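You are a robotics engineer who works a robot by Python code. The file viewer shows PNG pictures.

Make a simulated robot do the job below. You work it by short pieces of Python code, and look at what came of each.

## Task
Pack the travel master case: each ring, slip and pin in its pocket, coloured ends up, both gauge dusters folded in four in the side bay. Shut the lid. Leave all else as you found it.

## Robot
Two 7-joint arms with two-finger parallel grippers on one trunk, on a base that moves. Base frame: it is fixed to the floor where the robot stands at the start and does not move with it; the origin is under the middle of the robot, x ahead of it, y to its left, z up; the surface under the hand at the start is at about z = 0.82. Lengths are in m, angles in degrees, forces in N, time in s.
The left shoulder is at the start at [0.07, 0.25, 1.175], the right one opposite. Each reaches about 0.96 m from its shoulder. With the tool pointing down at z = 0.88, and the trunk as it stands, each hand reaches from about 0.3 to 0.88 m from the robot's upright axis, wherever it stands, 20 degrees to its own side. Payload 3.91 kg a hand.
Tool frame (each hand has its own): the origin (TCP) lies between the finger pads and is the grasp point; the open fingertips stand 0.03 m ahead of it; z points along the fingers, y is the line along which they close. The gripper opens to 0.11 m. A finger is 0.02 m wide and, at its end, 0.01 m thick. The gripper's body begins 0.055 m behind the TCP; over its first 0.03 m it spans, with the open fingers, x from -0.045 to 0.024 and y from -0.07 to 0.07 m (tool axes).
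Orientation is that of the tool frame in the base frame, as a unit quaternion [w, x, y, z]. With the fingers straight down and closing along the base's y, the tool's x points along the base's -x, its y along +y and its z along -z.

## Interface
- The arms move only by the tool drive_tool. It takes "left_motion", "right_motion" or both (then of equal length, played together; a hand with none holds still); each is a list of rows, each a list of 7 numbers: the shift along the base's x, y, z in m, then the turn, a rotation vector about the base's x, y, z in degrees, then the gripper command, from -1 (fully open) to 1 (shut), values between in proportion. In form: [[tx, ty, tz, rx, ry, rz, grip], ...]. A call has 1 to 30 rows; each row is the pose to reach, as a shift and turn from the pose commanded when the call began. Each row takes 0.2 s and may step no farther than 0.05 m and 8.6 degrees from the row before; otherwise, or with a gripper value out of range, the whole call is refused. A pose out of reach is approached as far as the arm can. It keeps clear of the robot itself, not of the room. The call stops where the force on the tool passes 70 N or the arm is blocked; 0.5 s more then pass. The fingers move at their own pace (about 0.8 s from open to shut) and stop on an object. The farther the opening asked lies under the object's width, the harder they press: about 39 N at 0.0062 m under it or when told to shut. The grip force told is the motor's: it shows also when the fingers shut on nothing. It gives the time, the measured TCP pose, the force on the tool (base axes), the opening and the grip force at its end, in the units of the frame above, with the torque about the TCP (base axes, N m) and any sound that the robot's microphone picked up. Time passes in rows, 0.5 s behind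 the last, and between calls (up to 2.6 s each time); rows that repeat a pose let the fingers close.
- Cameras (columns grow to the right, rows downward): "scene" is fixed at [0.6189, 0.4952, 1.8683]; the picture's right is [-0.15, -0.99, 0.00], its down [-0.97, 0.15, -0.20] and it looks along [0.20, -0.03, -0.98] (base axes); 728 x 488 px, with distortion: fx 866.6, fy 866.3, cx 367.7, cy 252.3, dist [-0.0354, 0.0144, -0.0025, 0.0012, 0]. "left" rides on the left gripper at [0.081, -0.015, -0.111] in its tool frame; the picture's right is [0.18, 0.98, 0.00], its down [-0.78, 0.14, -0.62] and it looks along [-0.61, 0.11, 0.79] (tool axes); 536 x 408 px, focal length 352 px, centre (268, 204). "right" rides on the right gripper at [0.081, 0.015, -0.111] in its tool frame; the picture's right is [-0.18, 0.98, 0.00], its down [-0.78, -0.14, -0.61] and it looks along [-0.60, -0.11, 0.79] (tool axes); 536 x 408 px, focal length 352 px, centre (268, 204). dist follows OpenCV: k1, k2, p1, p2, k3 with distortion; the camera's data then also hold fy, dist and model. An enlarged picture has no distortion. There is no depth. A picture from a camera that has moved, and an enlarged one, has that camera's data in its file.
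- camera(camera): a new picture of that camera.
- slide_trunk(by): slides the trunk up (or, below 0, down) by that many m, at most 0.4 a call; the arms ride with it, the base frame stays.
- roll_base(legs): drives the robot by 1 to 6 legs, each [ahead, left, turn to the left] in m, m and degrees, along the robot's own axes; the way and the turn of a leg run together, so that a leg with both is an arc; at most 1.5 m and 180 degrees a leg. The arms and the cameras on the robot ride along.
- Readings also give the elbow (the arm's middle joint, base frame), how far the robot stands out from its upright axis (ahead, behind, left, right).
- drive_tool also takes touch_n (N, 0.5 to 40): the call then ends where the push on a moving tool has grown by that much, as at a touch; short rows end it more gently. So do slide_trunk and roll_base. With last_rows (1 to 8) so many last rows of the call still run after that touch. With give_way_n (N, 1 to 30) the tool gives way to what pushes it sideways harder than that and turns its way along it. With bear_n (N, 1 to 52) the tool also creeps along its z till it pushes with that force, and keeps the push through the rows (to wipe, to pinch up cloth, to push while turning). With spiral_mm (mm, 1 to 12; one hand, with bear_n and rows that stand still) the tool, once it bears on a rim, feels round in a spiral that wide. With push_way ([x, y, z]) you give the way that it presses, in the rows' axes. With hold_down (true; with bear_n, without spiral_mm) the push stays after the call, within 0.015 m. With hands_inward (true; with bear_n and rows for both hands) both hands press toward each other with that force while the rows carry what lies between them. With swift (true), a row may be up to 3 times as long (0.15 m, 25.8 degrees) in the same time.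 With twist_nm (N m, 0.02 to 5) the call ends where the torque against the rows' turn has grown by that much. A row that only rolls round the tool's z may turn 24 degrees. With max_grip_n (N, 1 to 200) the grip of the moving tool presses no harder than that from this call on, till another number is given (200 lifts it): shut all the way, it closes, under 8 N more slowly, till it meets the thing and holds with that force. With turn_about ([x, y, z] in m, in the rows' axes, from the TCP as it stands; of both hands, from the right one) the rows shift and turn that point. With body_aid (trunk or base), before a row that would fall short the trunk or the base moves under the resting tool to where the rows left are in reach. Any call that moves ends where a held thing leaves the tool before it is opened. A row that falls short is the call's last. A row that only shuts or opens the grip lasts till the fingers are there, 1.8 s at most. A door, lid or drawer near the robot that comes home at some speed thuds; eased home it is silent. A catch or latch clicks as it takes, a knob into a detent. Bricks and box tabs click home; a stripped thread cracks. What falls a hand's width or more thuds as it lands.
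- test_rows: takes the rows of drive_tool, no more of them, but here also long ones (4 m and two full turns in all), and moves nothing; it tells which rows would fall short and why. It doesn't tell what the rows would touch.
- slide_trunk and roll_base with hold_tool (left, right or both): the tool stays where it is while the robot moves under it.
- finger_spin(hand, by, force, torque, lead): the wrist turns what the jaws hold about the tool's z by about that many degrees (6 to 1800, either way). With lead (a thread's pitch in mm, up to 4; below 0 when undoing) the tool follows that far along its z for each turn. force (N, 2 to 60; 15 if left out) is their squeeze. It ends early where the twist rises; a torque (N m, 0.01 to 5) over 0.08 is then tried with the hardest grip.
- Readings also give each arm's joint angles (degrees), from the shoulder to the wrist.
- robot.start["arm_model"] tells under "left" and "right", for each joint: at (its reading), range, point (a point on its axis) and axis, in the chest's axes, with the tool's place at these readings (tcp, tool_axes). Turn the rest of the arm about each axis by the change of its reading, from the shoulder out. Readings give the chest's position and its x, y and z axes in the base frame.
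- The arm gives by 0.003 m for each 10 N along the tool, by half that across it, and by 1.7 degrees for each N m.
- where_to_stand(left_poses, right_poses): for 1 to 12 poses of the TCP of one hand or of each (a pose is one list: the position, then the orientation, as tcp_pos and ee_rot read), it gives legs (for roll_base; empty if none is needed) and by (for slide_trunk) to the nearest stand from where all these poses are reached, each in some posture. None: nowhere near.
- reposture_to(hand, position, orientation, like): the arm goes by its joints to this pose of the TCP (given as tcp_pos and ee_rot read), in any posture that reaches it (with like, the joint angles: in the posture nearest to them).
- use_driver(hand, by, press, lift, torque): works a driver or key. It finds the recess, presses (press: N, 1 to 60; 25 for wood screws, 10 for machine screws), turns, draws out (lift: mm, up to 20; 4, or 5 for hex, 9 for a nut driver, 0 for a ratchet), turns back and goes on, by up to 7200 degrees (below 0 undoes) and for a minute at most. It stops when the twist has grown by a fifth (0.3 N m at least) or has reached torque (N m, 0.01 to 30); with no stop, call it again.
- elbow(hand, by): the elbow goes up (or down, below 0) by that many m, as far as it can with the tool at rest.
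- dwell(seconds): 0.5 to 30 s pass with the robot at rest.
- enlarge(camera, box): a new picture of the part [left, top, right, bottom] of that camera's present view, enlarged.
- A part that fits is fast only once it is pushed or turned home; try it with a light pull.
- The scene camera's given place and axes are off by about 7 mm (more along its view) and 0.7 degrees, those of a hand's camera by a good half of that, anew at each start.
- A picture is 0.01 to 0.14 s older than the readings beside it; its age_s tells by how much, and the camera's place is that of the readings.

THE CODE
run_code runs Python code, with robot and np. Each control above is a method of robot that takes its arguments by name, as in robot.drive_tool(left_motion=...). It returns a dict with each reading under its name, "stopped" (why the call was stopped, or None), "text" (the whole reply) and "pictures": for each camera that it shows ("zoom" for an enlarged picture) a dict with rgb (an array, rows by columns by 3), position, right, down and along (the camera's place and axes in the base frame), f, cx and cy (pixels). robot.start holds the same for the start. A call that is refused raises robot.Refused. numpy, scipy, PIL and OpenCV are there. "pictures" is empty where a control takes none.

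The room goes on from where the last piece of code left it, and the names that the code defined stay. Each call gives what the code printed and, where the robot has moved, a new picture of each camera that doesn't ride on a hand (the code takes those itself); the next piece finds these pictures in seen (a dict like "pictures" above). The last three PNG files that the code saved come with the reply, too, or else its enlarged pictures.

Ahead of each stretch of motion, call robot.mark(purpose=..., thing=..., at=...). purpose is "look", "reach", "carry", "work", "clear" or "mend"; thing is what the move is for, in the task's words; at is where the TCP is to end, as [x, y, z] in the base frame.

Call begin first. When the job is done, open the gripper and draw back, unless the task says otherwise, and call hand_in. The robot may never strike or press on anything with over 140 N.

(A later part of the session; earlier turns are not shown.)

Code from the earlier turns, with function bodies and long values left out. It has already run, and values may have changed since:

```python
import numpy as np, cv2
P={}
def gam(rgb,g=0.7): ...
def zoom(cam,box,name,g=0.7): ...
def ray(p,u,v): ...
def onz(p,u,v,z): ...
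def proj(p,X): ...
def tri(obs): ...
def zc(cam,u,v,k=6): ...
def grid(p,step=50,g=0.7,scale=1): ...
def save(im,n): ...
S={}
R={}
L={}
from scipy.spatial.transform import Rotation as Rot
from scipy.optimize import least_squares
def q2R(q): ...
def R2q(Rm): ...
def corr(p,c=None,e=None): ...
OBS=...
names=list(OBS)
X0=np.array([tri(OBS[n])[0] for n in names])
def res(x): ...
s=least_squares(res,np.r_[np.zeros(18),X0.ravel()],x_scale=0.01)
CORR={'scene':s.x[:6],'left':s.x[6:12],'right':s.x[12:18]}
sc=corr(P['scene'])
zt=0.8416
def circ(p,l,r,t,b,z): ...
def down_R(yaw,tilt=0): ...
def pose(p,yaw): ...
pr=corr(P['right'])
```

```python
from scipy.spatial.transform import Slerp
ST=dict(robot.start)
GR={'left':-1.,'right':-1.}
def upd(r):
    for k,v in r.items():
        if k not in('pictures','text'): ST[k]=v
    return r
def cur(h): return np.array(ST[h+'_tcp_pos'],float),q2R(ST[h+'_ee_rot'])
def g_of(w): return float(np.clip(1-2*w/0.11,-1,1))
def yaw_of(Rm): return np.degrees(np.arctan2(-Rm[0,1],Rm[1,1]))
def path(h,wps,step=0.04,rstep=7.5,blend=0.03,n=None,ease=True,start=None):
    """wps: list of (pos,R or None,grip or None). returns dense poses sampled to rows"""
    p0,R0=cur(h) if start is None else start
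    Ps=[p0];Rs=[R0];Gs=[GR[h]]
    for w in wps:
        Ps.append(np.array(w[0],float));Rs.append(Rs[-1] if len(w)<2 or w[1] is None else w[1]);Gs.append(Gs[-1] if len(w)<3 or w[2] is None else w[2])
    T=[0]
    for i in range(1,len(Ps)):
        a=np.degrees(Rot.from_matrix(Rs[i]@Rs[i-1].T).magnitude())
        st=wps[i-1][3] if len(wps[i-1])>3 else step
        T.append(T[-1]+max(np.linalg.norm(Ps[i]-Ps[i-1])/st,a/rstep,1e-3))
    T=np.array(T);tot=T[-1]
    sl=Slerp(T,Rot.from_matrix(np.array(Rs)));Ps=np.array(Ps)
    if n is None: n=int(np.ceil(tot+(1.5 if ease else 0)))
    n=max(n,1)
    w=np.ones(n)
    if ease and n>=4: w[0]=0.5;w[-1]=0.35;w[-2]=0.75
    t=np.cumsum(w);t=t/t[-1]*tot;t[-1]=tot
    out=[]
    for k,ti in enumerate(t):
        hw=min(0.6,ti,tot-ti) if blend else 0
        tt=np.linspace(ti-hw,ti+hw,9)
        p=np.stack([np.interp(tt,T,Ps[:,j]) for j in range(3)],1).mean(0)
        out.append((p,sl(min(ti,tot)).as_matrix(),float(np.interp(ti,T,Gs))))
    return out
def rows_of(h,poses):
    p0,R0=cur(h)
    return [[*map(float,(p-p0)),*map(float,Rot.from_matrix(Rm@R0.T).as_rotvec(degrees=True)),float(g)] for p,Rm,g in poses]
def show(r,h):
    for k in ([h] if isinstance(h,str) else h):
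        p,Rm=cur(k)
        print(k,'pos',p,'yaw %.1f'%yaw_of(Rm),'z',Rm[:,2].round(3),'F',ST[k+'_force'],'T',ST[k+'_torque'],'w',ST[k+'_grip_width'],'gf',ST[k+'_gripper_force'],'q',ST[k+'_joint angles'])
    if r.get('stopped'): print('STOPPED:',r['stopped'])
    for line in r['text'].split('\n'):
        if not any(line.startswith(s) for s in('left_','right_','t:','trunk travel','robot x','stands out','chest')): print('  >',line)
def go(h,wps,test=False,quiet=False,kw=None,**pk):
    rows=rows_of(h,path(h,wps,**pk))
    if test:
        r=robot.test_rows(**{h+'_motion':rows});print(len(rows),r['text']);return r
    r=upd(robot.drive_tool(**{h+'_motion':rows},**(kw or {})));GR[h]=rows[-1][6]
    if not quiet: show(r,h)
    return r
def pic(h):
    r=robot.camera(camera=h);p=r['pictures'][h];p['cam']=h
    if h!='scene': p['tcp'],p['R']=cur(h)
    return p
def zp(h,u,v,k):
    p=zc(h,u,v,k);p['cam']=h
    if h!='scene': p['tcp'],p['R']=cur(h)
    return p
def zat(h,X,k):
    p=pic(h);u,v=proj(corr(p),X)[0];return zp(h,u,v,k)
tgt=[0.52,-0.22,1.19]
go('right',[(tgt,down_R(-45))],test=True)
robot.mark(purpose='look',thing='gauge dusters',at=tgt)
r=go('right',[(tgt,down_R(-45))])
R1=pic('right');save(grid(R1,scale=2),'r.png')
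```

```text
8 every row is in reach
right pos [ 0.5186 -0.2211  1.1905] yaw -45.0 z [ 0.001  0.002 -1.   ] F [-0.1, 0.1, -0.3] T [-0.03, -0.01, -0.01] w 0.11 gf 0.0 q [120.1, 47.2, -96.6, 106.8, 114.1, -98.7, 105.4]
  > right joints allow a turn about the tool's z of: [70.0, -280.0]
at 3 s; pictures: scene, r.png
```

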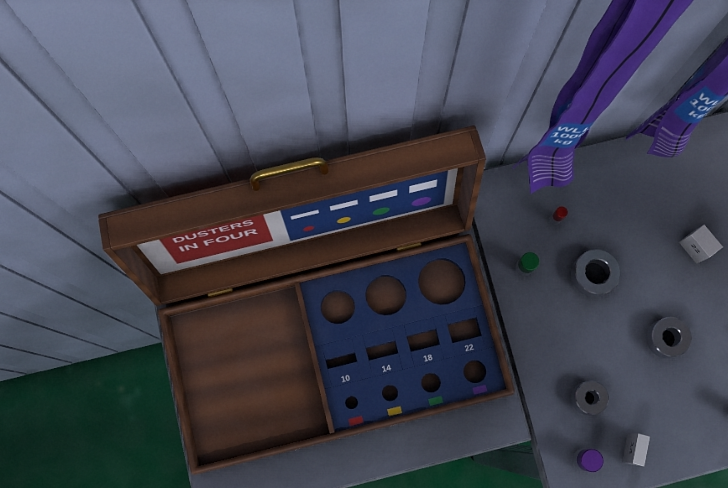

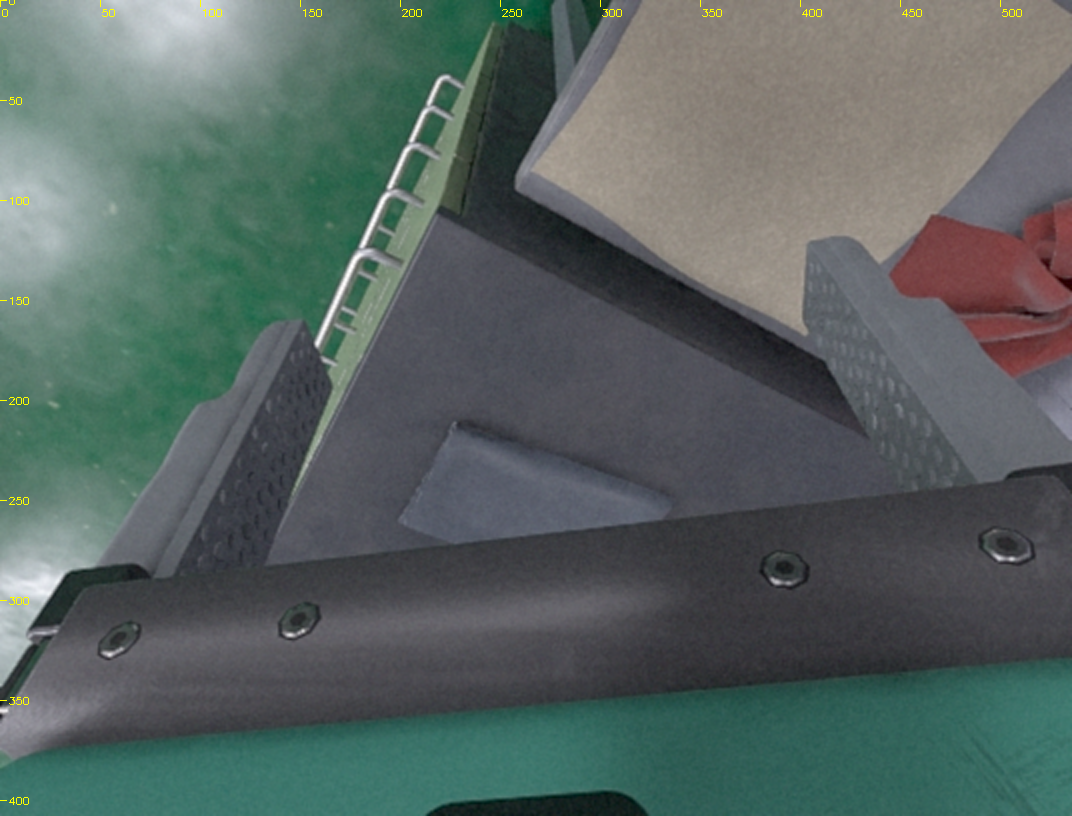

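```python
a=zp('right',268,245,3);b=zp('right',480,140,4);c=zp('right',300,80,4);d=zp('right',235,235,6)
save(np.vstack([np.hstack([grid(a,g=.5),grid(b)]),np.hstack([grid(c),grid(d,g=.5)])]),'m1.png')
R1z=dict(a=a,b=b,c=c,d=d)
pr=corr(R1)
print('blue corner',tri([(corr(P['right']),23,233),(pr,337,250)]))
print('red corner',tri([(corr(P['right']),193,188),(pr,466,107)]))
print('beige corner',tri([(corr(P['right']),31,47),(pr,266,85)]))
print('table corner',tri([(corr(P['right']),20,47),(pr,258,94)]))
for z in(0.8,0.82):print([onz(pr,u,v,z) for u,v in[(228,211),(200,260),(337,250),(220,104)]])
```

```text
blue corner (array([ 0.8131, -0.4392,  0.8666]), [np.float64(0.002811808064875547), np.float64(0.0028118080648753805)])
red corner (array([ 0.81  , -0.1534,  0.8196]), [np.float64(0.0035030570773939406), np.float64(0.0035030570773938313)])
beige corner (array([ 0.5613, -0.2898,  0.8149]), [np.float64(0.003513088502722662), np.float64(0.0035130885027227004)])
table corner (array([ 0.56  , -0.3085,  0.8082]), [np.float64(0.0040474655283200415), np.float64(0.004047465528320112)])
[array([ 0.6408, -0.5231,  0.8   ]), array([ 0.6596, -0.6661,  0.8   ]), array([ 0.8698, -0.4855,  0.8   ]), array([ 0.5281, -0.3563,  0.8   ])]
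[array([ 0.6341, -0.5082,  0.82  ]), array([ 0.6521, -0.6455,  0.82  ]), array([ 0.8539, -0.4721,  0.82  ]), array([ 0.5259, -0.3481,  0.82  ])]
at 3 s; pictures: m1.png
```

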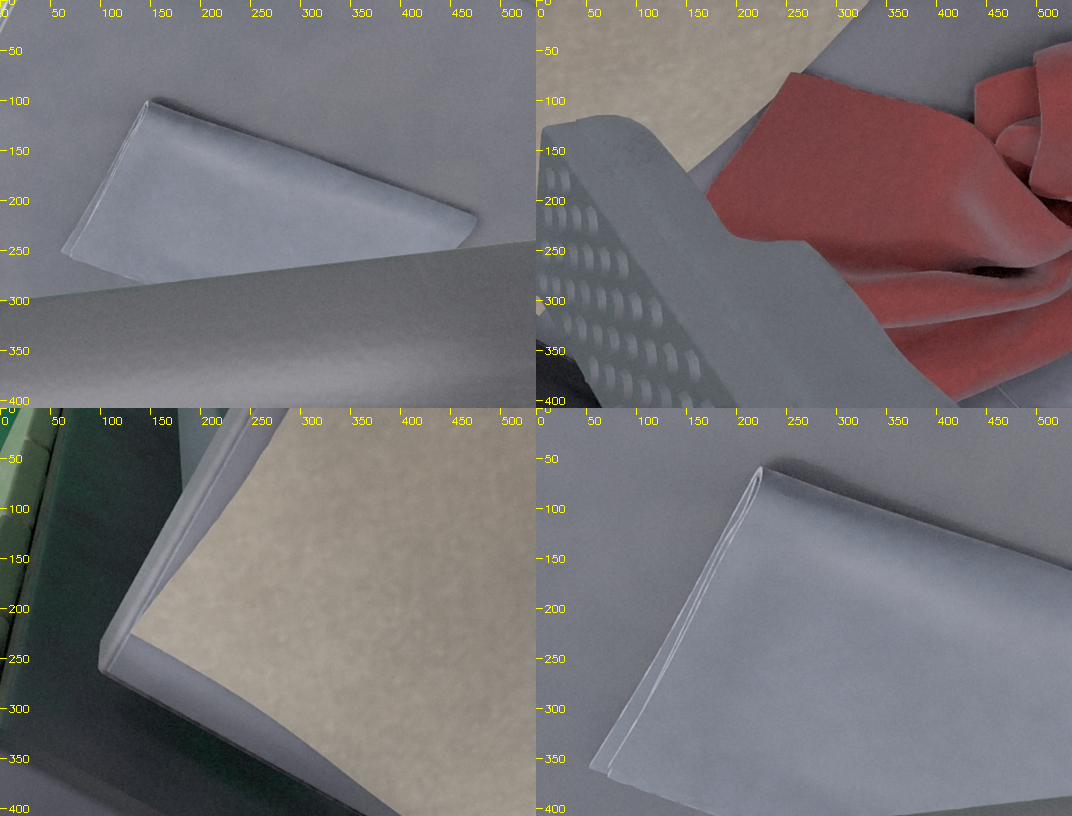

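```python
a=zp('right',285,70,6);b=zp('right',340,125,6);c=zp('right',490,50,6);d=zp('right',310,30,6)
def enh(p,lo=1,hi=99,s=1.35):
    im=p['rgb'].astype(float);l,h=np.percentile(im,[lo,hi]);im=np.clip((im-l)/(h-l),0,1)*255
    return cv2.resize(im.astype(np.uint8),None,fx=s,fy=s,interpolation=cv2.INTER_CUBIC)
save(np.vstack([np.hstack([enh(a),enh(b)]),np.hstack([enh(c),enh(d)])]),'m1.png')
a=zp('right',490,130,6);b=zp('right',420,60,2)
save(np.hstack([enh(a),enh(b)]),'m2.png')
```

```text
at 3 s; pictures: m1.png, m2.png
```

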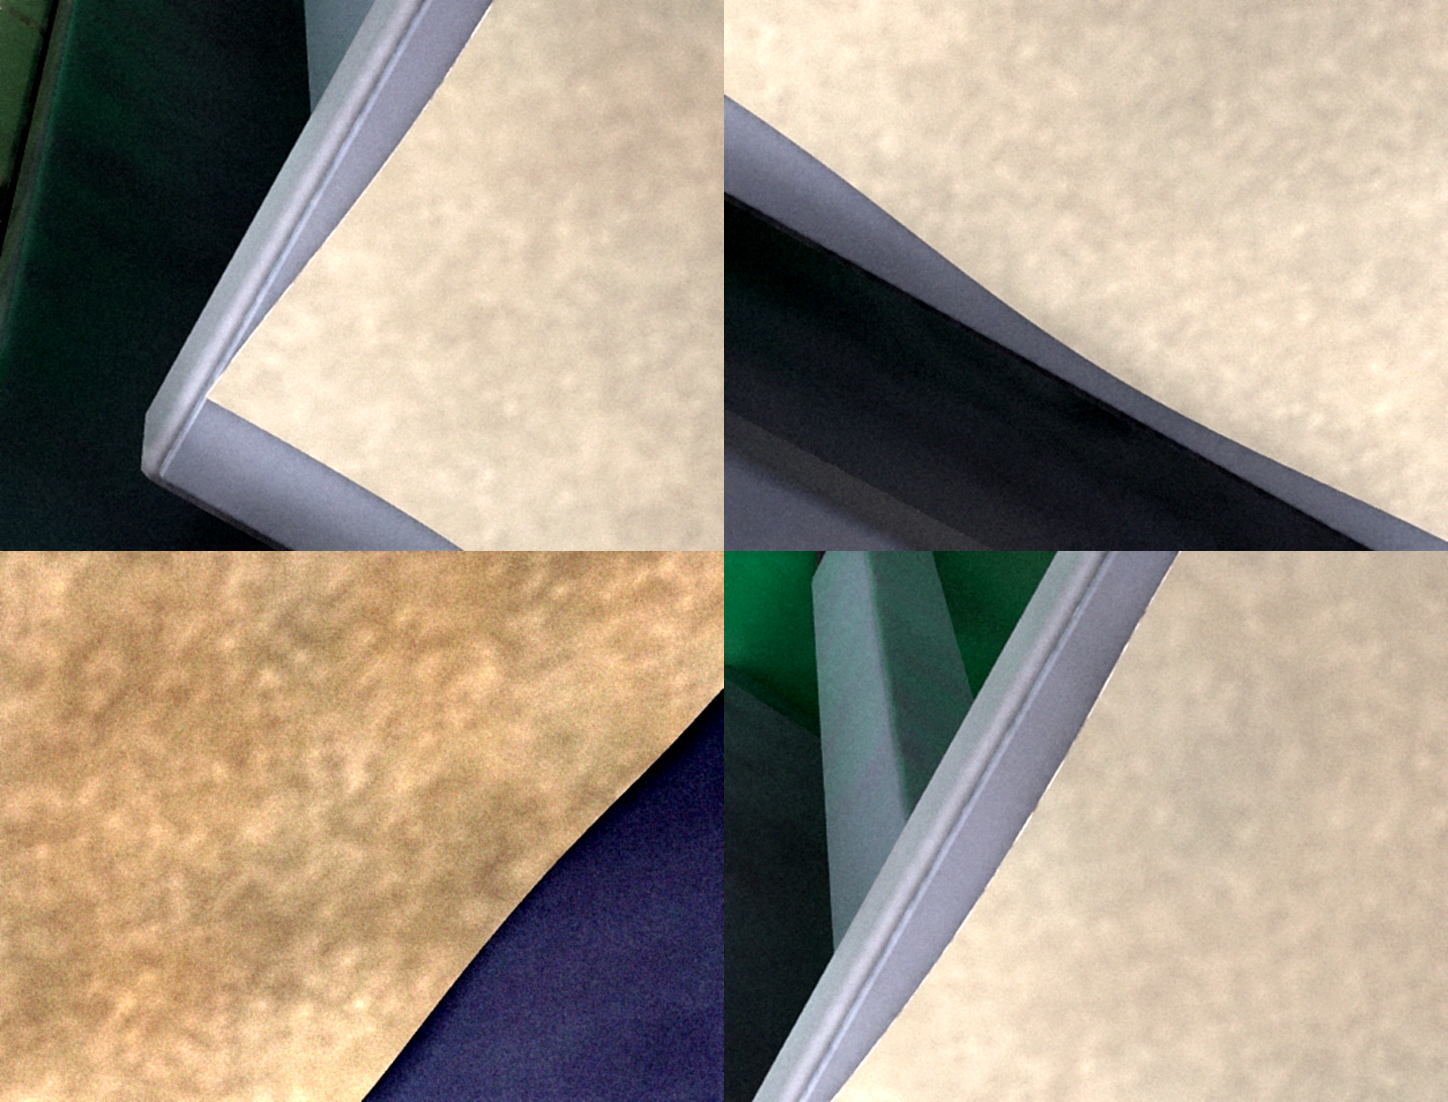

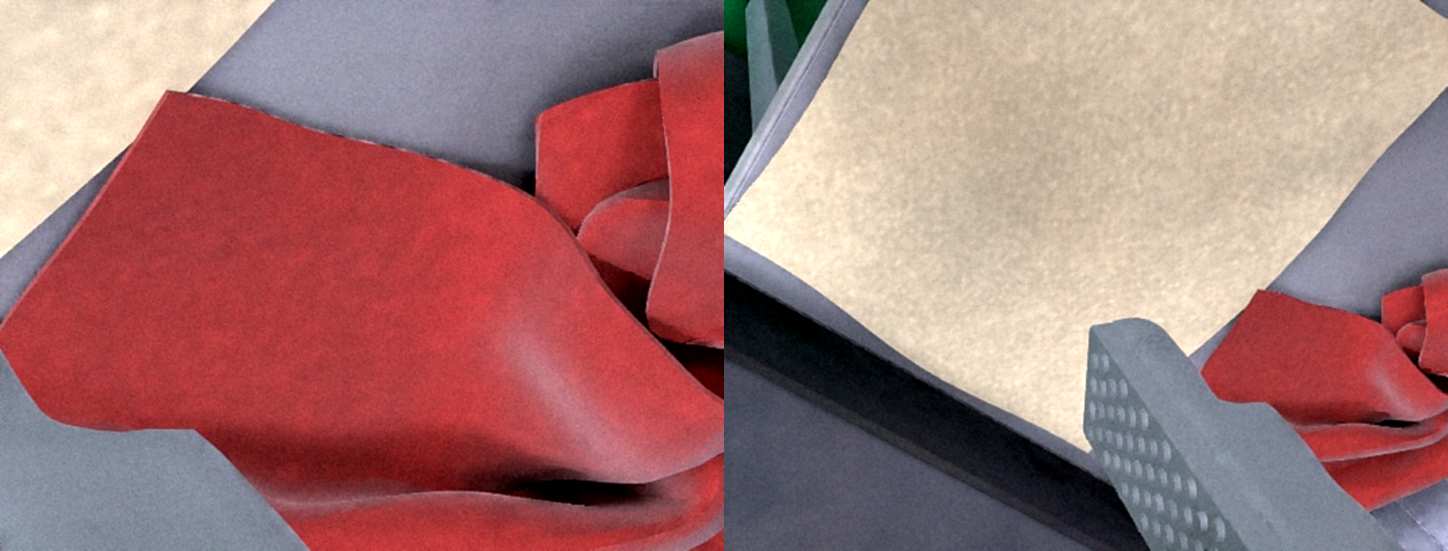

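```python
PO=[([.85,.23,.88],20),([.79,.386,.88],5),([.778,.516,.88],5),([.778,.516,.97],5),([.79,.065,.88],28),([.578,.003,.88],71),([.645,.006,.88],25),([.56,.194,.88],-22),([.715,.52,.88],95),([.73,.37,.88],95),([.557,.253,.88],5),([.85,.23,.97],20)]
for b in [(0.1,0.1),(0.15,0.05),(0.15,0.1),(0.15,0.15),(0.18,0.1),(0.2,0.1)]:
    r=robot.where_to_stand(left_poses=[pose(np.array(p)-[b[0],b[1],0],y) for p,y in PO])
    print(b,r['text'].replace('\n',' '))
print(ST['stands out'],ST['robot x, y, heading'])
```

```text
(0.1, 0.1) legs: [[0.075, -0.075, 0.0]] by: 0.0
(0.15, 0.05) legs: [[0.075, 0.0, 0.0]] by: 0.0
(0.15, 0.1) legs: [[0.075, 0.0, 0.0]] by: 0.0
(0.15, 0.15) legs: [[0.075, 0.0, 0.0]] by: 0.0
(0.18, 0.1) legs: [] by: 0.0
(0.2, 0.1) legs: [] by: 0.0
[0.58, 0.29, 0.72, 0.6] [0.0026, 0.0022, -0.1]
at 3 s; pictures: scene
```

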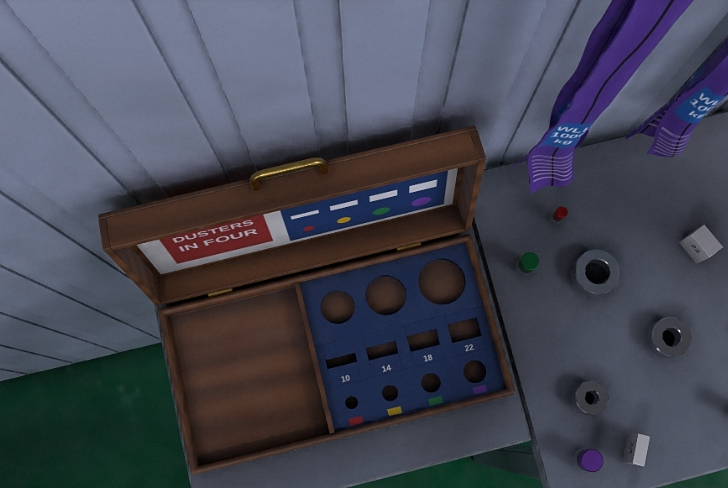

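```python
pl=corr(P['left'])
print('leg foot',onz(pl,195,29,0),onz(pl,215,59,0),onz(pl,318,66,0))
print('table edge',onz(pl,120,135,.82),onz(pl,2,127,.82),'side table',onz(pl,143,188,.82),onz(pl,385,200,.82))
pr=corr(R1);print('cabinet',onz(pr,246,12,0.0),onz(pr,246,12,0.1),onz(pr,220,104,0.866),onz(pr,140,268,.866))
# rim height
print(tri([(corr(S['p2']),715,318),(corr(L['a']),19,172)]))
print(tri([(corr(S['p1']),170,465),(corr(L['b']),63,213)]))
```

```text
leg foot [0.5457 0.2699 0.    ] [0.6281 0.3414 0.    ] [0.5897 0.6929 0.    ]
table edge [0.4984 0.3008 0.82  ] [0.5135 0.1481 0.82  ] side table [0.5824 0.3274 0.82  ] [0.5411 0.6921 0.82  ]
cabinet [ 0.5312 -0.365   0.    ] [ 0.5267 -0.3485  0.1   ] [ 0.5207 -0.3292  0.866 ] [ 0.5556 -0.6781  0.866 ]
(array([0.6458, 0.3247, 0.8495]), [np.float64(0.00028696431890819874), np.float64(0.0002869643189083263)])
(array([0.6312, 0.5429, 0.8479]), [np.float64(0.00011136102845366219), np.float64(0.00011136102845356935)])
at 3 s; pictures: none, as the robot has not moved
```

```python
robot.mark(purpose='reach',thing='large ring',at=[0.51,0.566,1.139])
r=upd(robot.roll_base(legs=[[0.18,0.09,0]]))
print(r['text'])
L1=pic('left');R2=pic('right')
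save(grid(L1,scale=2),'l.png');save(grid(R2,scale=2),'r.png')
```

```text
t: 5.0
left_tcp_pos: [0.5127, 0.5642, 1.1397]
left_ee_rot: [0.003, 0.003, 1.0, 0.002]
left_force: [-0.1, 0.1, 0.1]
left_torque: [-0.02, 0.0, 0.0]
left_grip_width: 0.11
left_gripper_force: 0.0
left_joint angles: [-66.3, 83.2, 97.2, 128.1, 107.4, -115.3, 34.8]
left_elbow: [0.2279, 0.7389, 1.166]
right_tcp_pos: [0.6985, -0.1341, 1.1908]
right_ee_rot: [0.0, 0.385, 0.923, 0.001]
right_force: [-0.3, 0.1, 0.2]
right_torque: [-0.03, -0.03, 0.0]
right_grip_width: 0.11
right_gripper_force: 0.1
right_joint angles: [120.1, 47.2, -96.6, 106.8, 114.1, -98.8, 105.4]
right_elbow: [0.498, -0.442, 1.3162]
trunk travel left (down, up): [-0.61, 0.33]
robot x, y, heading: [0.182, 0.0914, -0.1]
stands out: [0.57, 0.29, 0.72, 0.6]
chest position: [0.184, 0.0903, 1.1744]
chest axes: [[1.0, -0.0044, -0.0022], [0.0044, 1.0, -0.0006], [0.0022, 0.0006, 1.0]]
at 5 s; pictures: scene, l.png, r.png
```

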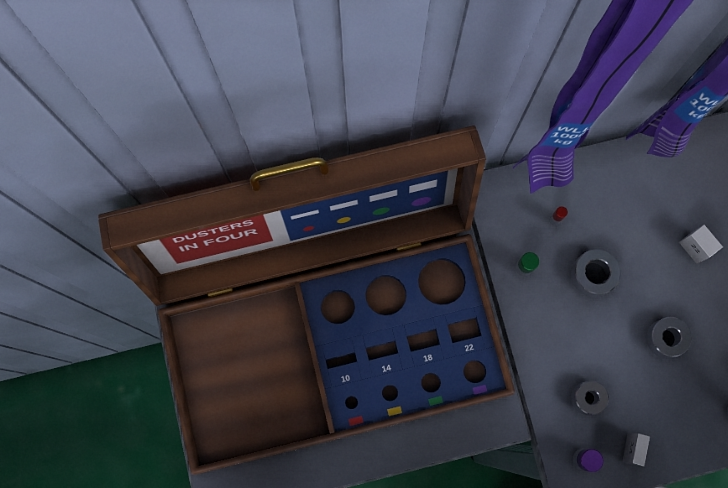

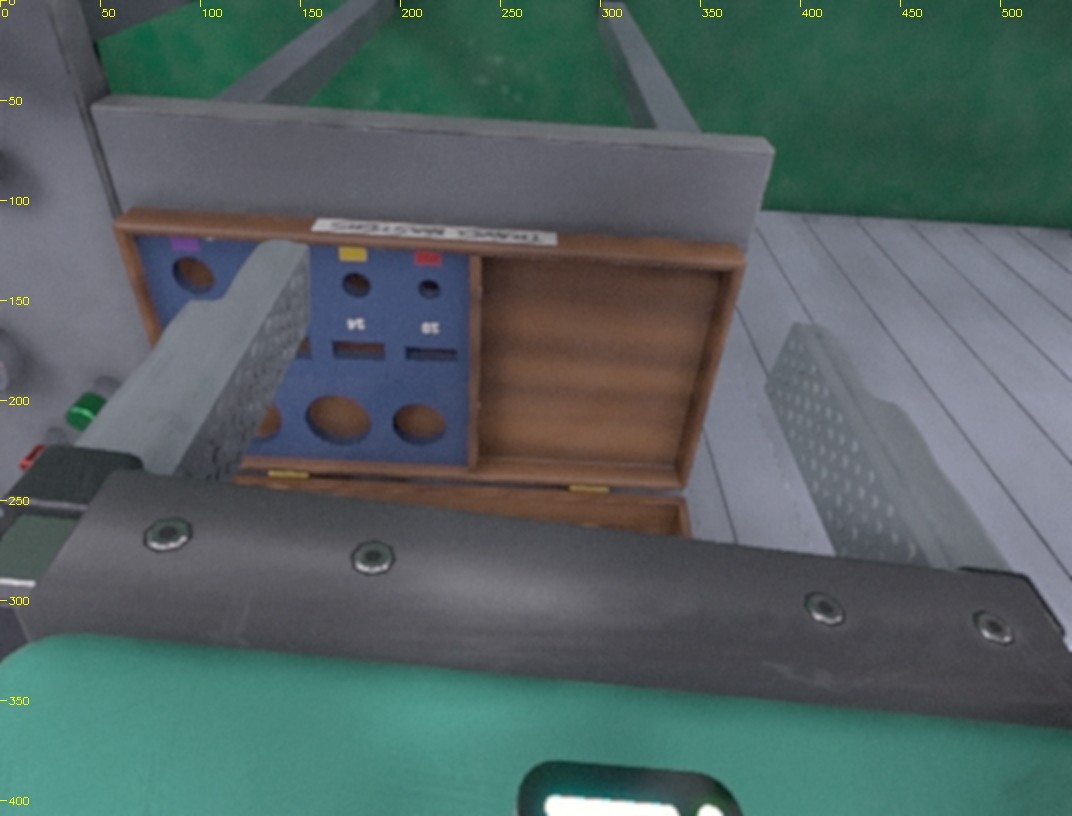

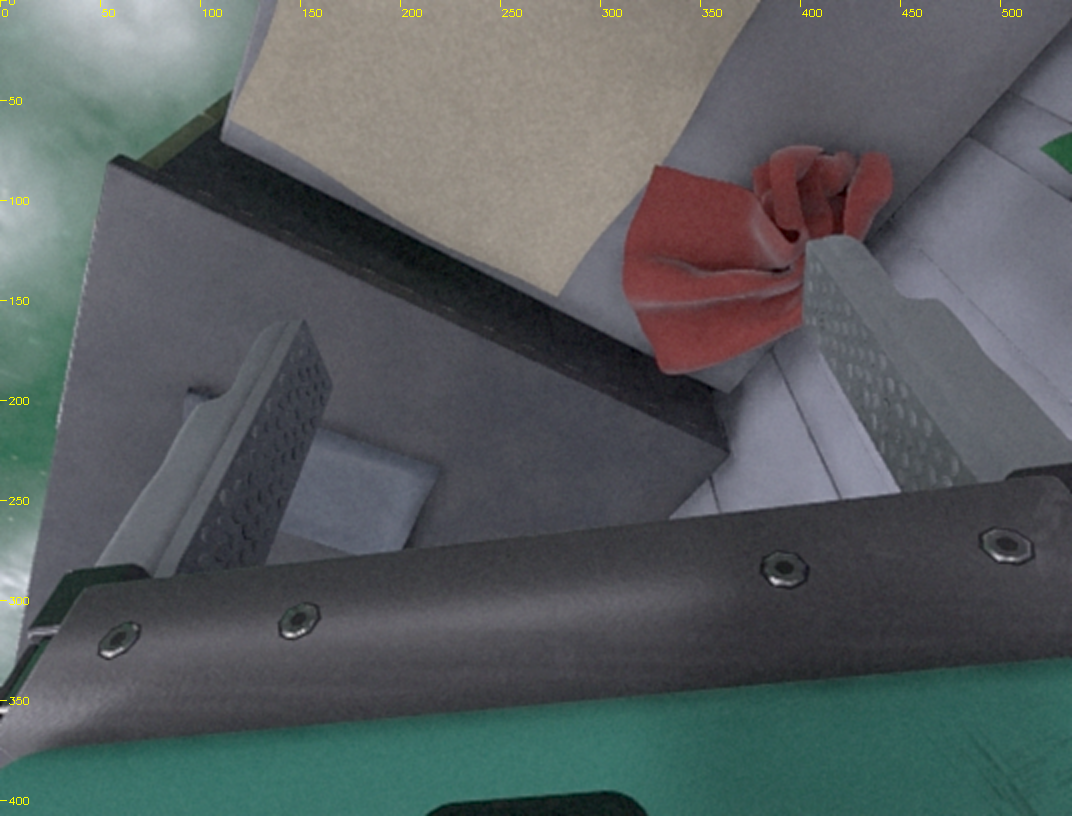

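```python
L1z=dict(a=zp('left',195,150,5),b=zp('left',195,205,5),c=zp('left',90,130,5),d=zp('left',330,190,3))
save(np.vstack([np.hstack([grid(L1z['a']),grid(L1z['b'])]),np.hstack([grid(L1z['c']),grid(L1z['d'])])]),'m1.png')
R2z=dict(a=zp('right',280,130,5),b=zp('right',130,70,5),c=zp('right',190,240,5),d=zp('right',370,120,3))
save(np.vstack([np.hstack([grid(R2z['a']),grid(R2z['b'])]),np.hstack([grid(R2z['c'],g=.5),grid(R2z['d'])])]),'m2.png')
```

```text
at 5 s; pictures: m1.png, m2.png
```

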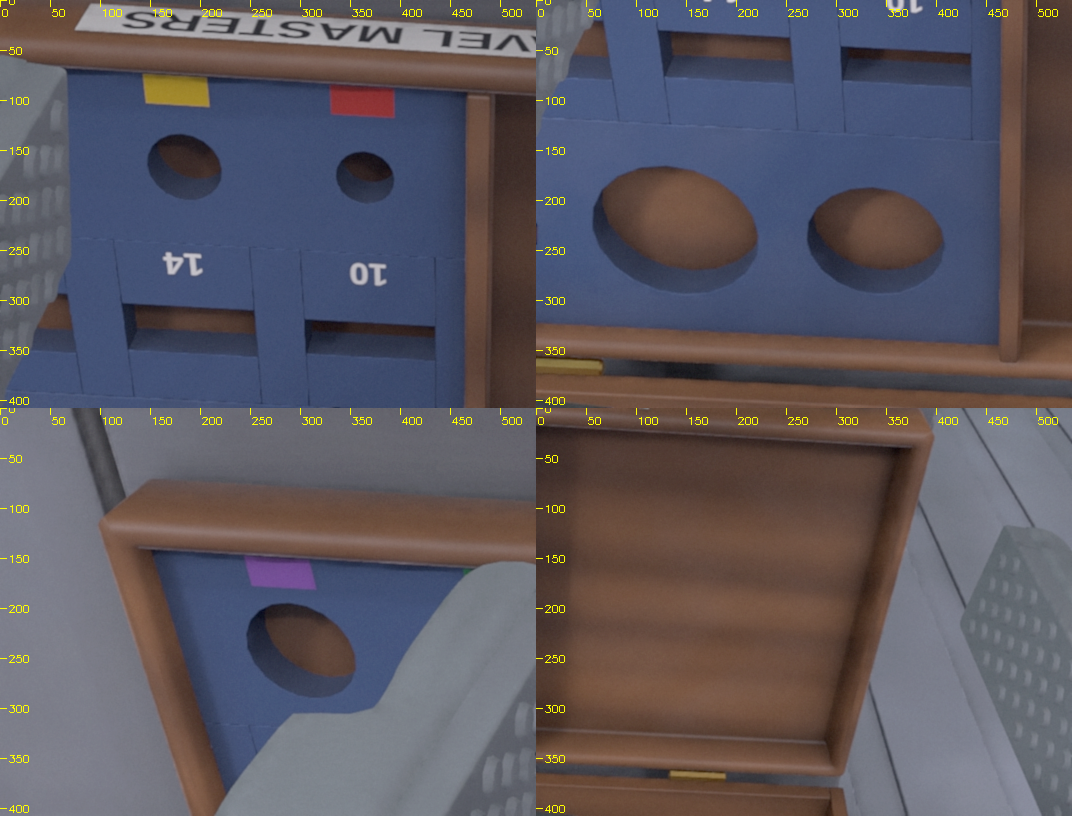

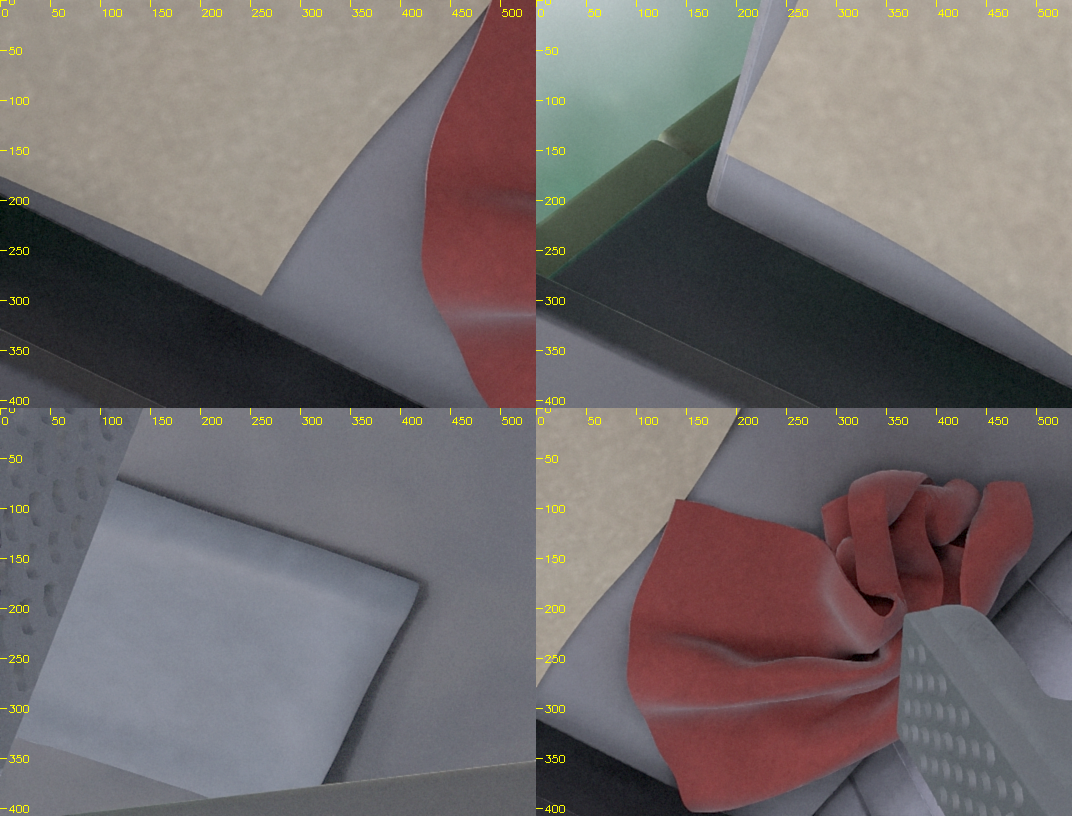

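```python
for k in L: L[k]['view']='L0'
for k in R: R[k]['view']='R0'
P['left']['view']='L0';P['right']['view']='R0'
for k in L1z: L1z[k]['view']='L1'
for k in R1z: R1z[k]['view']='R1'
for k in R2z: R2z[k]['view']='R2'
R1['view']='R1';R2['view']='R2';L1['view']='L1'
OBS['hred'].append((L1z['a'],365,177));OBS['hyel'].append((L1z['a'],184.5,167))
OBS['hpur']=[(S['p2'],480.5,192.5),(L1z['c'],301,242)]
OBS['pmid']=[(S['p3'],488,212),(L1z['b'],139.5,229.3)]
OBS['psmall']=[(S['p3'],203,281.5),(L1z['b'],339.5,240.3)]
for n,s_,l_ in [('14nl',(240,302),(255,311)),('14nr',(357,274),(123,303)),('14fl',(228,253),(257,357)),('14fr',(345,225),(127,349)),('10nl',(77,336),(435,326)),('10nr',(195,307),(305,320)),('10fl',(68,300),(435,359)),('10fr',(186,271),(307,352))]:
    OBS[n]=[(S['p5'],*s_),(L1z['a'],*l_)]
OBS['beige1']=[(P['right'],31,47),(R1z['c'],130,225),(R2z['b'],192,155)]
OBS['redc']=[(P['right'],193,188),(R1z['b'],256,72),(R2z['d'],140,91)]
TRAY=['hred','hyel','hpur','pmid','psmall','14nl','14nr','14fl','14fr','10nl','10nr','10fl','10fr']
ZPRI={'s22b':(0.82,0.004),'s14b2':(0.82,0.004),'beige1':(0.821,0.004)}
def BA(sv=0.002,verbose=True):
    global CORR,VE,PTS
    names=list(OBS);views=sorted({p['view'] for n in names for p,_,_ in OBS[n] if 'view' in p})
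    X0=np.array([tri([(corr(p),u,v) for p,u,v in OBS[n]])[0] for n in names]);nv=len(views)
    def res(x,split=False):
        c={'scene':x[:6],'left':x[6:12],'right':x[12:18]}
        e=x[18:18+6*nv].reshape(-1,6);X=x[18+6*nv:].reshape(-1,3);r=[];cache={};d={}
        for n,Xi in zip(names,X):
            for p,u,v in OBS[n]:
                if id(p) not in cache: cache[id(p)]=corr(p,c[p['cam']],e[views.index(p['view'])] if 'view' in p else None)
                rr=(proj(cache[id(p)],Xi)[0]-[u,v]);r+=list(rr/1.5);d.setdefault(n,[]).append(rr.round(1))
            if n in ZPRI: r.append((Xi[2]-ZPRI[n][0])/ZPRI[n][1])
        zs=np.array([X[names.index(n)][2] for n in TRAY]);r+=list((zs-zs.mean())/0.0003)
        r+=list(x[:3]/[.005,.005,.01])+list(x[3:6]/0.008)
        for o in(6,12): r+=list(x[o:o+3]/0.004)+list(x[o+3:o+6]/0.005)
        r+=list((e/[sv,sv,sv,.003,.003,.003]).ravel())
        return d if split else np.array(r)
    s=least_squares(res,np.r_[CORR['scene'],CORR['left'],CORR['right'],np.zeros(6*nv),X0.ravel()],x_scale=0.01)
    CORR={'scene':s.x[:6],'left':s.x[6:12],'right':s.x[12:18]}
    VE=dict(zip(views,s.x[18:18+6*nv].reshape(-1,6)));PTS=dict(zip(names,s.x[18+6*nv:].reshape(-1,3)))
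    if verbose:
        print('cost',s.cost);print(CORR);print(VE);d=res(s.x,True)
        for n in names: print(n,PTS[n],np.abs(d[n]).max())
BA()
zt=np.mean([PTS[n][2] for n in TRAY]);print(zt)
pc=corr(L1z['b'],e=VE['L1'])
def zdrop(pc,top,bot,z):
    X=onz(pc,*top,z);zs=np.linspace(z-.06,z+.06,1201)
    uv=proj(pc,np.c_[np.full(len(zs),X[0]),np.full(len(zs),X[1]),zs]);return zs[np.argmin(np.linalg.norm(uv-bot,axis=1))]
print('floor',zdrop(pc,(343,294),(345,269),zt),zdrop(corr(L1z['a'],e=VE['L1']),(127,349),(136,328),zt))
```

```text
cost 7.38473253921946
{'scene': array([-0.0023, -0.0032, -0.0099,  0.0104, -0.0045, -0.0105]), 'left': array([-0.0033, -0.0011, -0.001 ,  0.0008, -0.005 ,  0.0024]), 'right': array([-0.0013, -0.0024,  0.001 ,  0.0025, -0.0009, -0.003 ])}
{'L0': array([-0.0004, -0.0004, -0.0002, -0.0006,  0.0005, -0.0006]), 'L1': array([ 0.0002, -0.0005,  0.0002, -0.0003, -0.0004, -0.0012]), 'R0': array([ 0.0007,  0.    , -0.0001, -0.0003, -0.0003,  0.0006]), 'R1': array([-0.0008,  0.0008, -0.0006,  0.0009,  0.0012,  0.0003]), 'R2': array([-0.0002, -0.0002,  0.0001, -0.0003,  0.0002, -0.0003])}
green [0.7965 0.2786 0.865 ] 0.2
midring [0.6841 0.1223 0.8444] 0.8
smallring [0.6274 0.2312 0.8462] 0.2
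s22t [0.7707 0.0634 0.862 ] 0.6
s22b [0.7708 0.0635 0.8209] 0.4
hred [0.662  0.5132 0.8422] 0.5
hyel [0.6668 0.4665 0.8423] 0.4
s14t1 [0.5418 0.1909 0.8612] 0.6
s14t2 [0.5468 0.2034 0.8614] 0.2
s14t3 [0.579  0.1905 0.8613] 0.2
s14t4 [0.5738 0.1781 0.8617] 0.3
s14b2 [0.5473 0.2033 0.8203] 0.4
hpur [0.6774 0.3629 0.8422] 0.3
pmid [0.7838 0.4541 0.8422] 0.4
psmall [0.7778 0.5138 0.8422] 0.1
14nl [0.7088 0.486  0.8423] 0.4
14nr [0.7122 0.4499 0.8423] 0.4
14fl [0.724  0.4873 0.8423] 0.6
14fr [0.7274 0.4511 0.8423] 0.6
10nl [0.7055 0.5357 0.8422] 0.4
10nr [0.7093 0.4997 0.8423] 0.8
10fl [0.7166 0.5369 0.8422] 0.4
10fr [0.7202 0.5009 0.8422] 0.6
beige1 [ 0.5595 -0.2912  0.82  ] 0.5
redc [ 0.8061 -0.1547  0.8236] 0.5
0.8422549331548972
floor 0.8305549331548971 0.8314549331548972
at 5 s; pictures: none, as the robot has not moved
```

```python
sc={k:corr(S[k]) for k in S}
POCK={}
POCK['ringS']=PTS['psmall'];POCK['ringM']=PTS['pmid'];POCK['ringL']=onz(sc['p4'],345,131,zt)
POCK['red']=PTS['hred'];POCK['yellow']=PTS['hyel'];POCK['purple']=PTS['hpur'];POCK['green']=onz(sc['p2'],222,257.5,zt)
SL={'10':[(68,300),(186,271),(195,307),(77,336)],'14':[(228,253),(345,225),(357,274),(240,302)],'18':[(390,206),(507,178),(523,239),(406,268)],'22':[(551,160),(668,131),(687,205),(571,233)]}
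for k,v in SL.items():
    c=np.array([onz(sc['p5'],*uv,zt) for uv in v]);POCK[k]=c.mean(0);print(k,c.mean(0),np.linalg.norm(c[0]-c[1]),np.linalg.norm(c[1]-c[2]))
d=POCK['10']-POCK['22'];PHI=np.degrees(np.arctan2(-d[0],d[1]));d2=POCK['red']-POCK['purple'];print('phi',PHI,np.degrees(np.arctan2(-d2[0],d2[1])))
ex=np.array([np.cos(np.radians(PHI)),np.sin(np.radians(PHI)),0]);ey=np.array([-ex[1],ex[0],0])
O=POCK['ringL']
for k,v in POCK.items(): print(k,v,(v-O)@ex,(v-O)@ey)
for n,X in dict(rightwall=onz(sc['p4'],590,272,zt),backwall=onz(sc['p3'],0,131,zt),divider=onz(sc['p3'],20,350,zt),frontwall=onz(sc['p2'],665,297,.85),divider_l=onz(sc['p1'],120,330,.849)).items(): print(n,(X-O)@ex,(X-O)@ey)
PART={'ringS':PTS['smallring'],'ringM':PTS['midring'],'ringL':onz(sc['big'],368,239,.845),'green':PTS['green'],'red':onz(sc['a'],344.5,47,.865),'purple':onz(sc['d'],253.5,391,.865),'yellow':onz(corr(R['a']),409,81.5,.865)}
print(PART)
tgt=[*PART['ringS'][:2],0.935]
wp=[([0.60,0.33,1.03],down_R(3),g_of(0.08)),(tgt,down_R(PHI),g_of(0.066))]
go('left',wp,test=True)
```

```text
10 [0.7129 0.5182 0.8423] 0.03650995553732975 0.011139324432919621
14 [0.718  0.4686 0.8423] 0.036327738999931455 0.015178436897381253
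18 [0.7231 0.4178 0.8423] 0.0365104209177638 0.01901734167938057
22 [0.7283 0.3671 0.8423] 0.036771781119015134 0.023098462715448995
phi 5.81565953254317 5.836947814048205
ringS [0.7778 0.5138 0.8422] 0.0001094532469091344 0.13001974705896363
ringM [0.7838 0.4541 0.8422] -1.9519278874359207e-05 0.06999571616042932
ringL [0.7909 0.3845 0.8423] 0.0 0.0
red [0.662  0.5132 0.8422] -0.11517357159138211 0.1411394864691065
yellow [0.6668 0.4665 0.8423] -0.11513699302815496 0.09414208678208318
purple [0.6774 0.3629 0.8422] -0.11511742311723006 -0.009979825167814106
green [0.6719 0.4166 0.8423] -0.11508593445830291 0.04403338795692151
10 [0.7129 0.5182 0.8423] -0.06399252940118275 0.1409684470174504
14 [0.718  0.4686 0.8423] -0.06400059435551574 0.09106332079033375
18 [0.7231 0.4178 0.8423] -0.06400603292614326 0.03998910500446876
22 [0.7283 0.3671 0.8423] -0.06399252940118273 -0.010939661439655364
rightwall -0.04032010690781832 -0.041027815767882544
backwall 0.04053103827168487 0.1632253936994731
divider -0.004587511536792529 0.16948906008188375
frontwall -0.14425844184962566 -0.03918846440828526
divider_l -0.11575083144679815 0.17481265573486127
{'ringS': array([0.6274, 0.2312, 0.8462]), 'ringM': array([0.6841, 0.1223, 0.8444]), 'ringL': array([0.7753, 0.1953, 0.845 ]), 'green': array([0.7965, 0.2786, 0.865 ]), 'red': array([0.8504, 0.23  , 0.865 ]), 'purple': array([0.5569, 0.2494, 0.865 ]), 'yellow': array([0.5839, 0.0597, 0.865 ])}
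12 every row is in reach
at 5 s; pictures: scene
```

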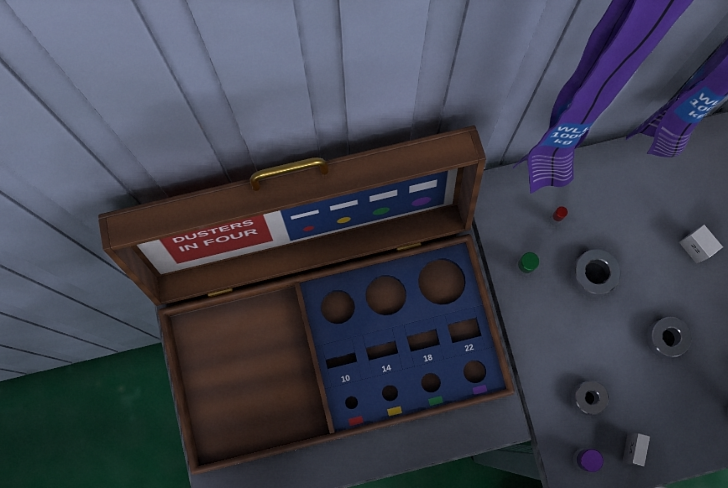

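```python
robot.mark(purpose='reach',thing='small ring',at=[*map(float,PART['ringS'][:2]),0.865])
r=go('left',wp)
L2=pic('left');L2['view']='L2';save(grid(L2,scale=2),'l.png')
def circle3(c,r,n=72):
    a=np.linspace(0,2*np.pi,n,endpoint=False);return np.c_[c[0]+r*np.cos(a),c[1]+r*np.sin(a),np.full(n,c[2])]
def draw(im,pc,X,col=(0,255,0),s=1):
    for u,v in proj(pc,X):
        if -5<u<2000 and -5<v<2000: cv2.circle(im,(int(round(u*s)),int(round(v*s))),1,col,-1)
z=zat('left',PART['ringS'],3);z['view']='L2'
im=grid(z,scale=2);draw(im,corr(z),circle3(PART['ringS'],0.02),s=2);save(im,'z.png')
```

```text
left pos [0.6274 0.2307 0.9362] yaw 5.7 z [ 0.  0. -1.] F [0.2, 0.1, 0.1] T [-0.01, 0.02, 0.0] w 0.0678 gf 0.0 q [-63.7, 146.4, 51.7, 125.5, 95.7, -59.2, 89.0]
  > left joints allow a turn about the tool's z of: [260.0, -80.0]
at 9 s; pictures: scene, l.png, z.png
```

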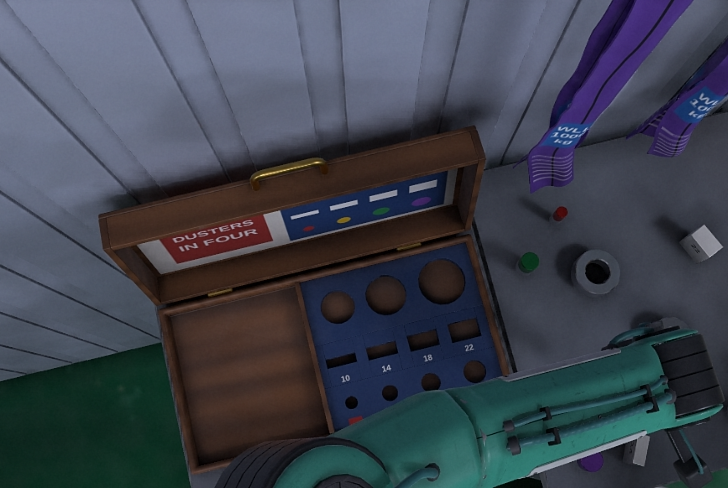

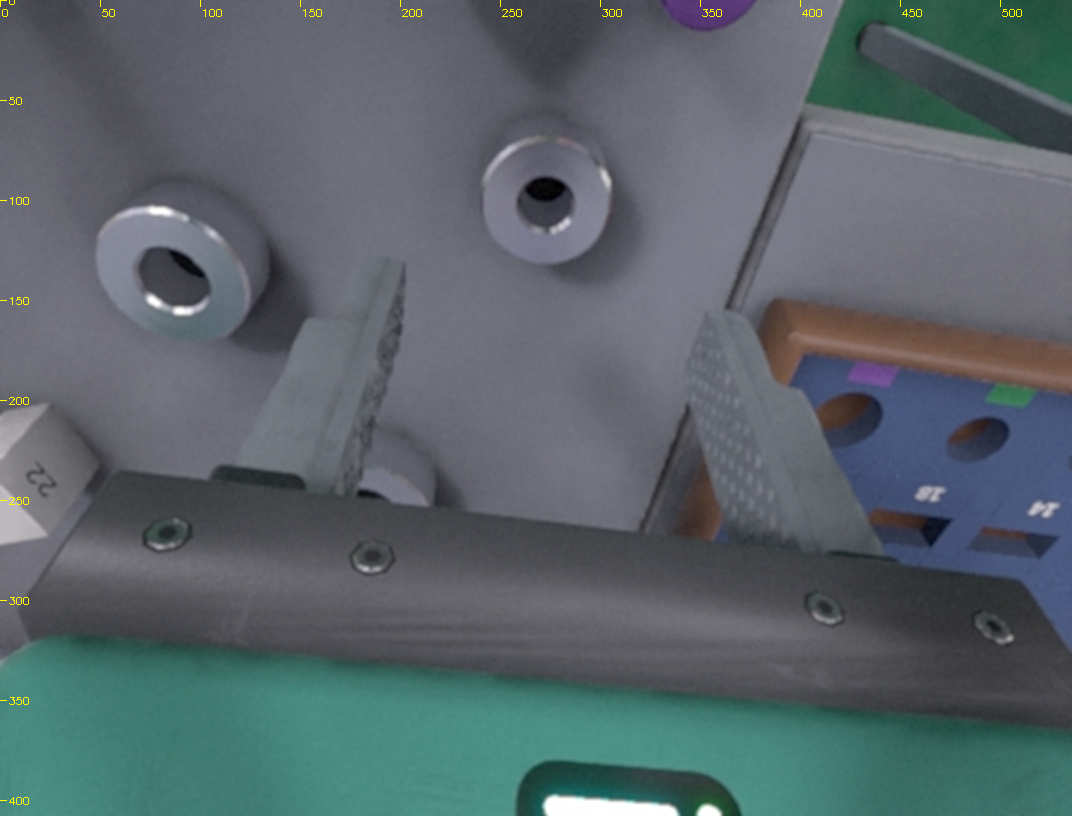

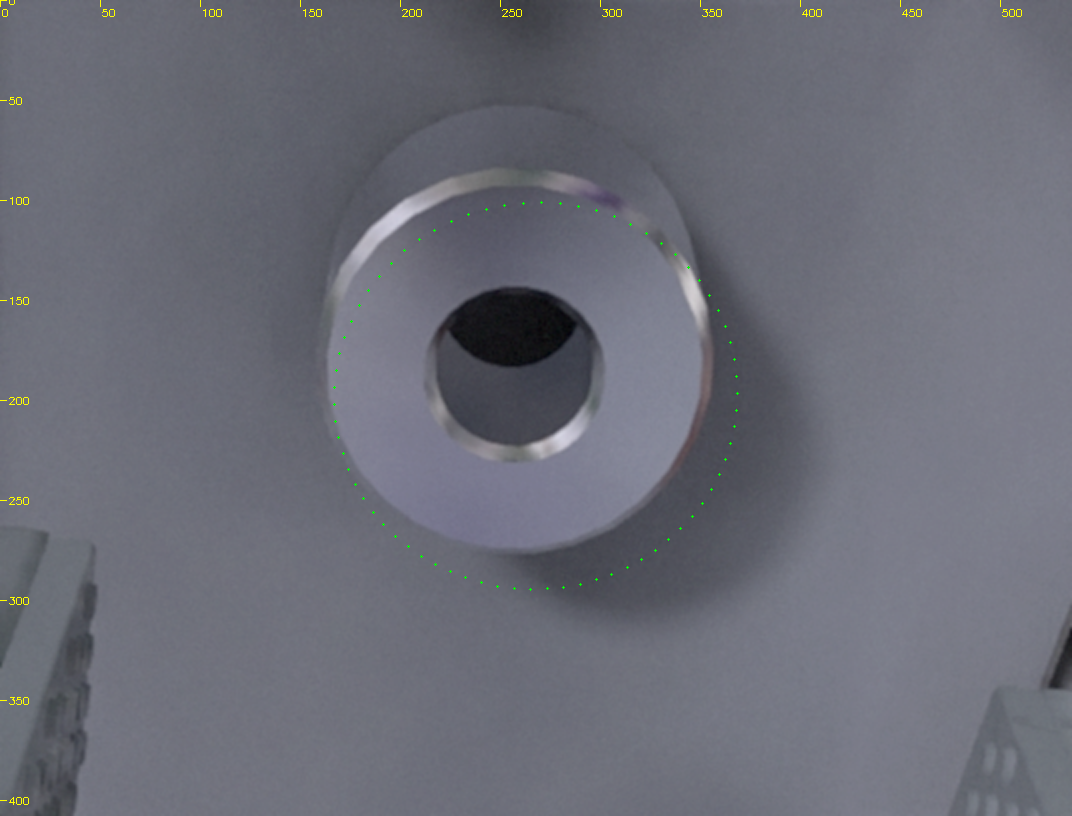

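```python
L2z=dict(a=z,b=zp('left',470,235,4),c=zp('left',70,170,3))
for k in L2z: L2z[k]['view']='L2'
save(np.vstack([grid(L2z['b'],scale=1.5),grid(L2z['c'],scale=1.5)]),'m1.png')
print(ST['left_elbow'])
for p,y in PO:
    p0,R0=cur('left')
    rows=rows_of('left',[(np.array([p0[0],p0[1],0.95]),R0,0),(np.array([p[0],p[1],0.95]),down_R(y),0),(np.array(p),down_R(y),0)])
    print(p,y,robot.test_rows(left_motion=rows)['text'])
```

```text
[0.566, 0.5461, 1.3154]
[0.85, 0.23, 0.88] 20 left hand would fall short: row 2, 3 (row 2: joint 1, 2 at its end (1 is at the shoulder); short by 0.155 m and 10.0 degrees; another posture of the arm reaches the last pose; with body_aid the robot looks for a place from which the rows are in reach)
[0.79, 0.386, 0.88] 5 every row is in reach
[0.778, 0.516, 0.88] 5 every row is in reach
[0.778, 0.516, 0.97] 5 every row is in reach
[0.79, 0.065, 0.88] 28 left hand would fall short: row 2, 3 (row 2: joint 1, 2 at its end (1 is at the shoulder); short by 0.211 m and 20.0 degrees; another posture of the arm reaches the last pose; with body_aid the robot looks for a place from which the rows are in reach)
[0.578, 0.003, 0.88] 71 left hand would fall short: row 2, 3 (row 2: joint 1, 2 at its end (1 is at the shoulder); short by 0.215 m and 60.0 degrees; another posture of the arm reaches the last pose; with body_aid the robot looks for a place from which the rows are in reach)
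[0.645, 0.006, 0.88] 25 left hand would fall short: row 2, 3 (row 2: joint 1, 2 at its end (1 is at the shoulder); short by 0.208 m and 17.0 degrees; another posture of the arm reaches the last pose; with body_aid the robot looks for a place from which the rows are in reach)
[0.56, 0.194, 0.88] -22 left hand would fall short: row 2, 3 (row 2: joint 1, 2 at its end (1 is at the shoulder); short by 0.029 m and 10.0 degrees; another posture of the arm reaches the last pose; with body_aid the robot looks for a place from which the rows are in reach)
[0.715, 0.52, 0.88] 95 every row is in reach
[0.73, 0.37, 0.88] 95 every row is in reach
[0.557, 0.253, 0.88] 5 every row is in reach
[0.85, 0.23, 0.97] 20 left hand would fall short: row 2, 3 (row 2: joint 1, 2 at its end (1 is at the shoulder); short by 0.155 m and 10.0 degrees; another posture of the arm reaches the last pose; with body_aid the robot looks for a place from which the rows are in reach)
at 9 s; pictures: scene, m1.png
```

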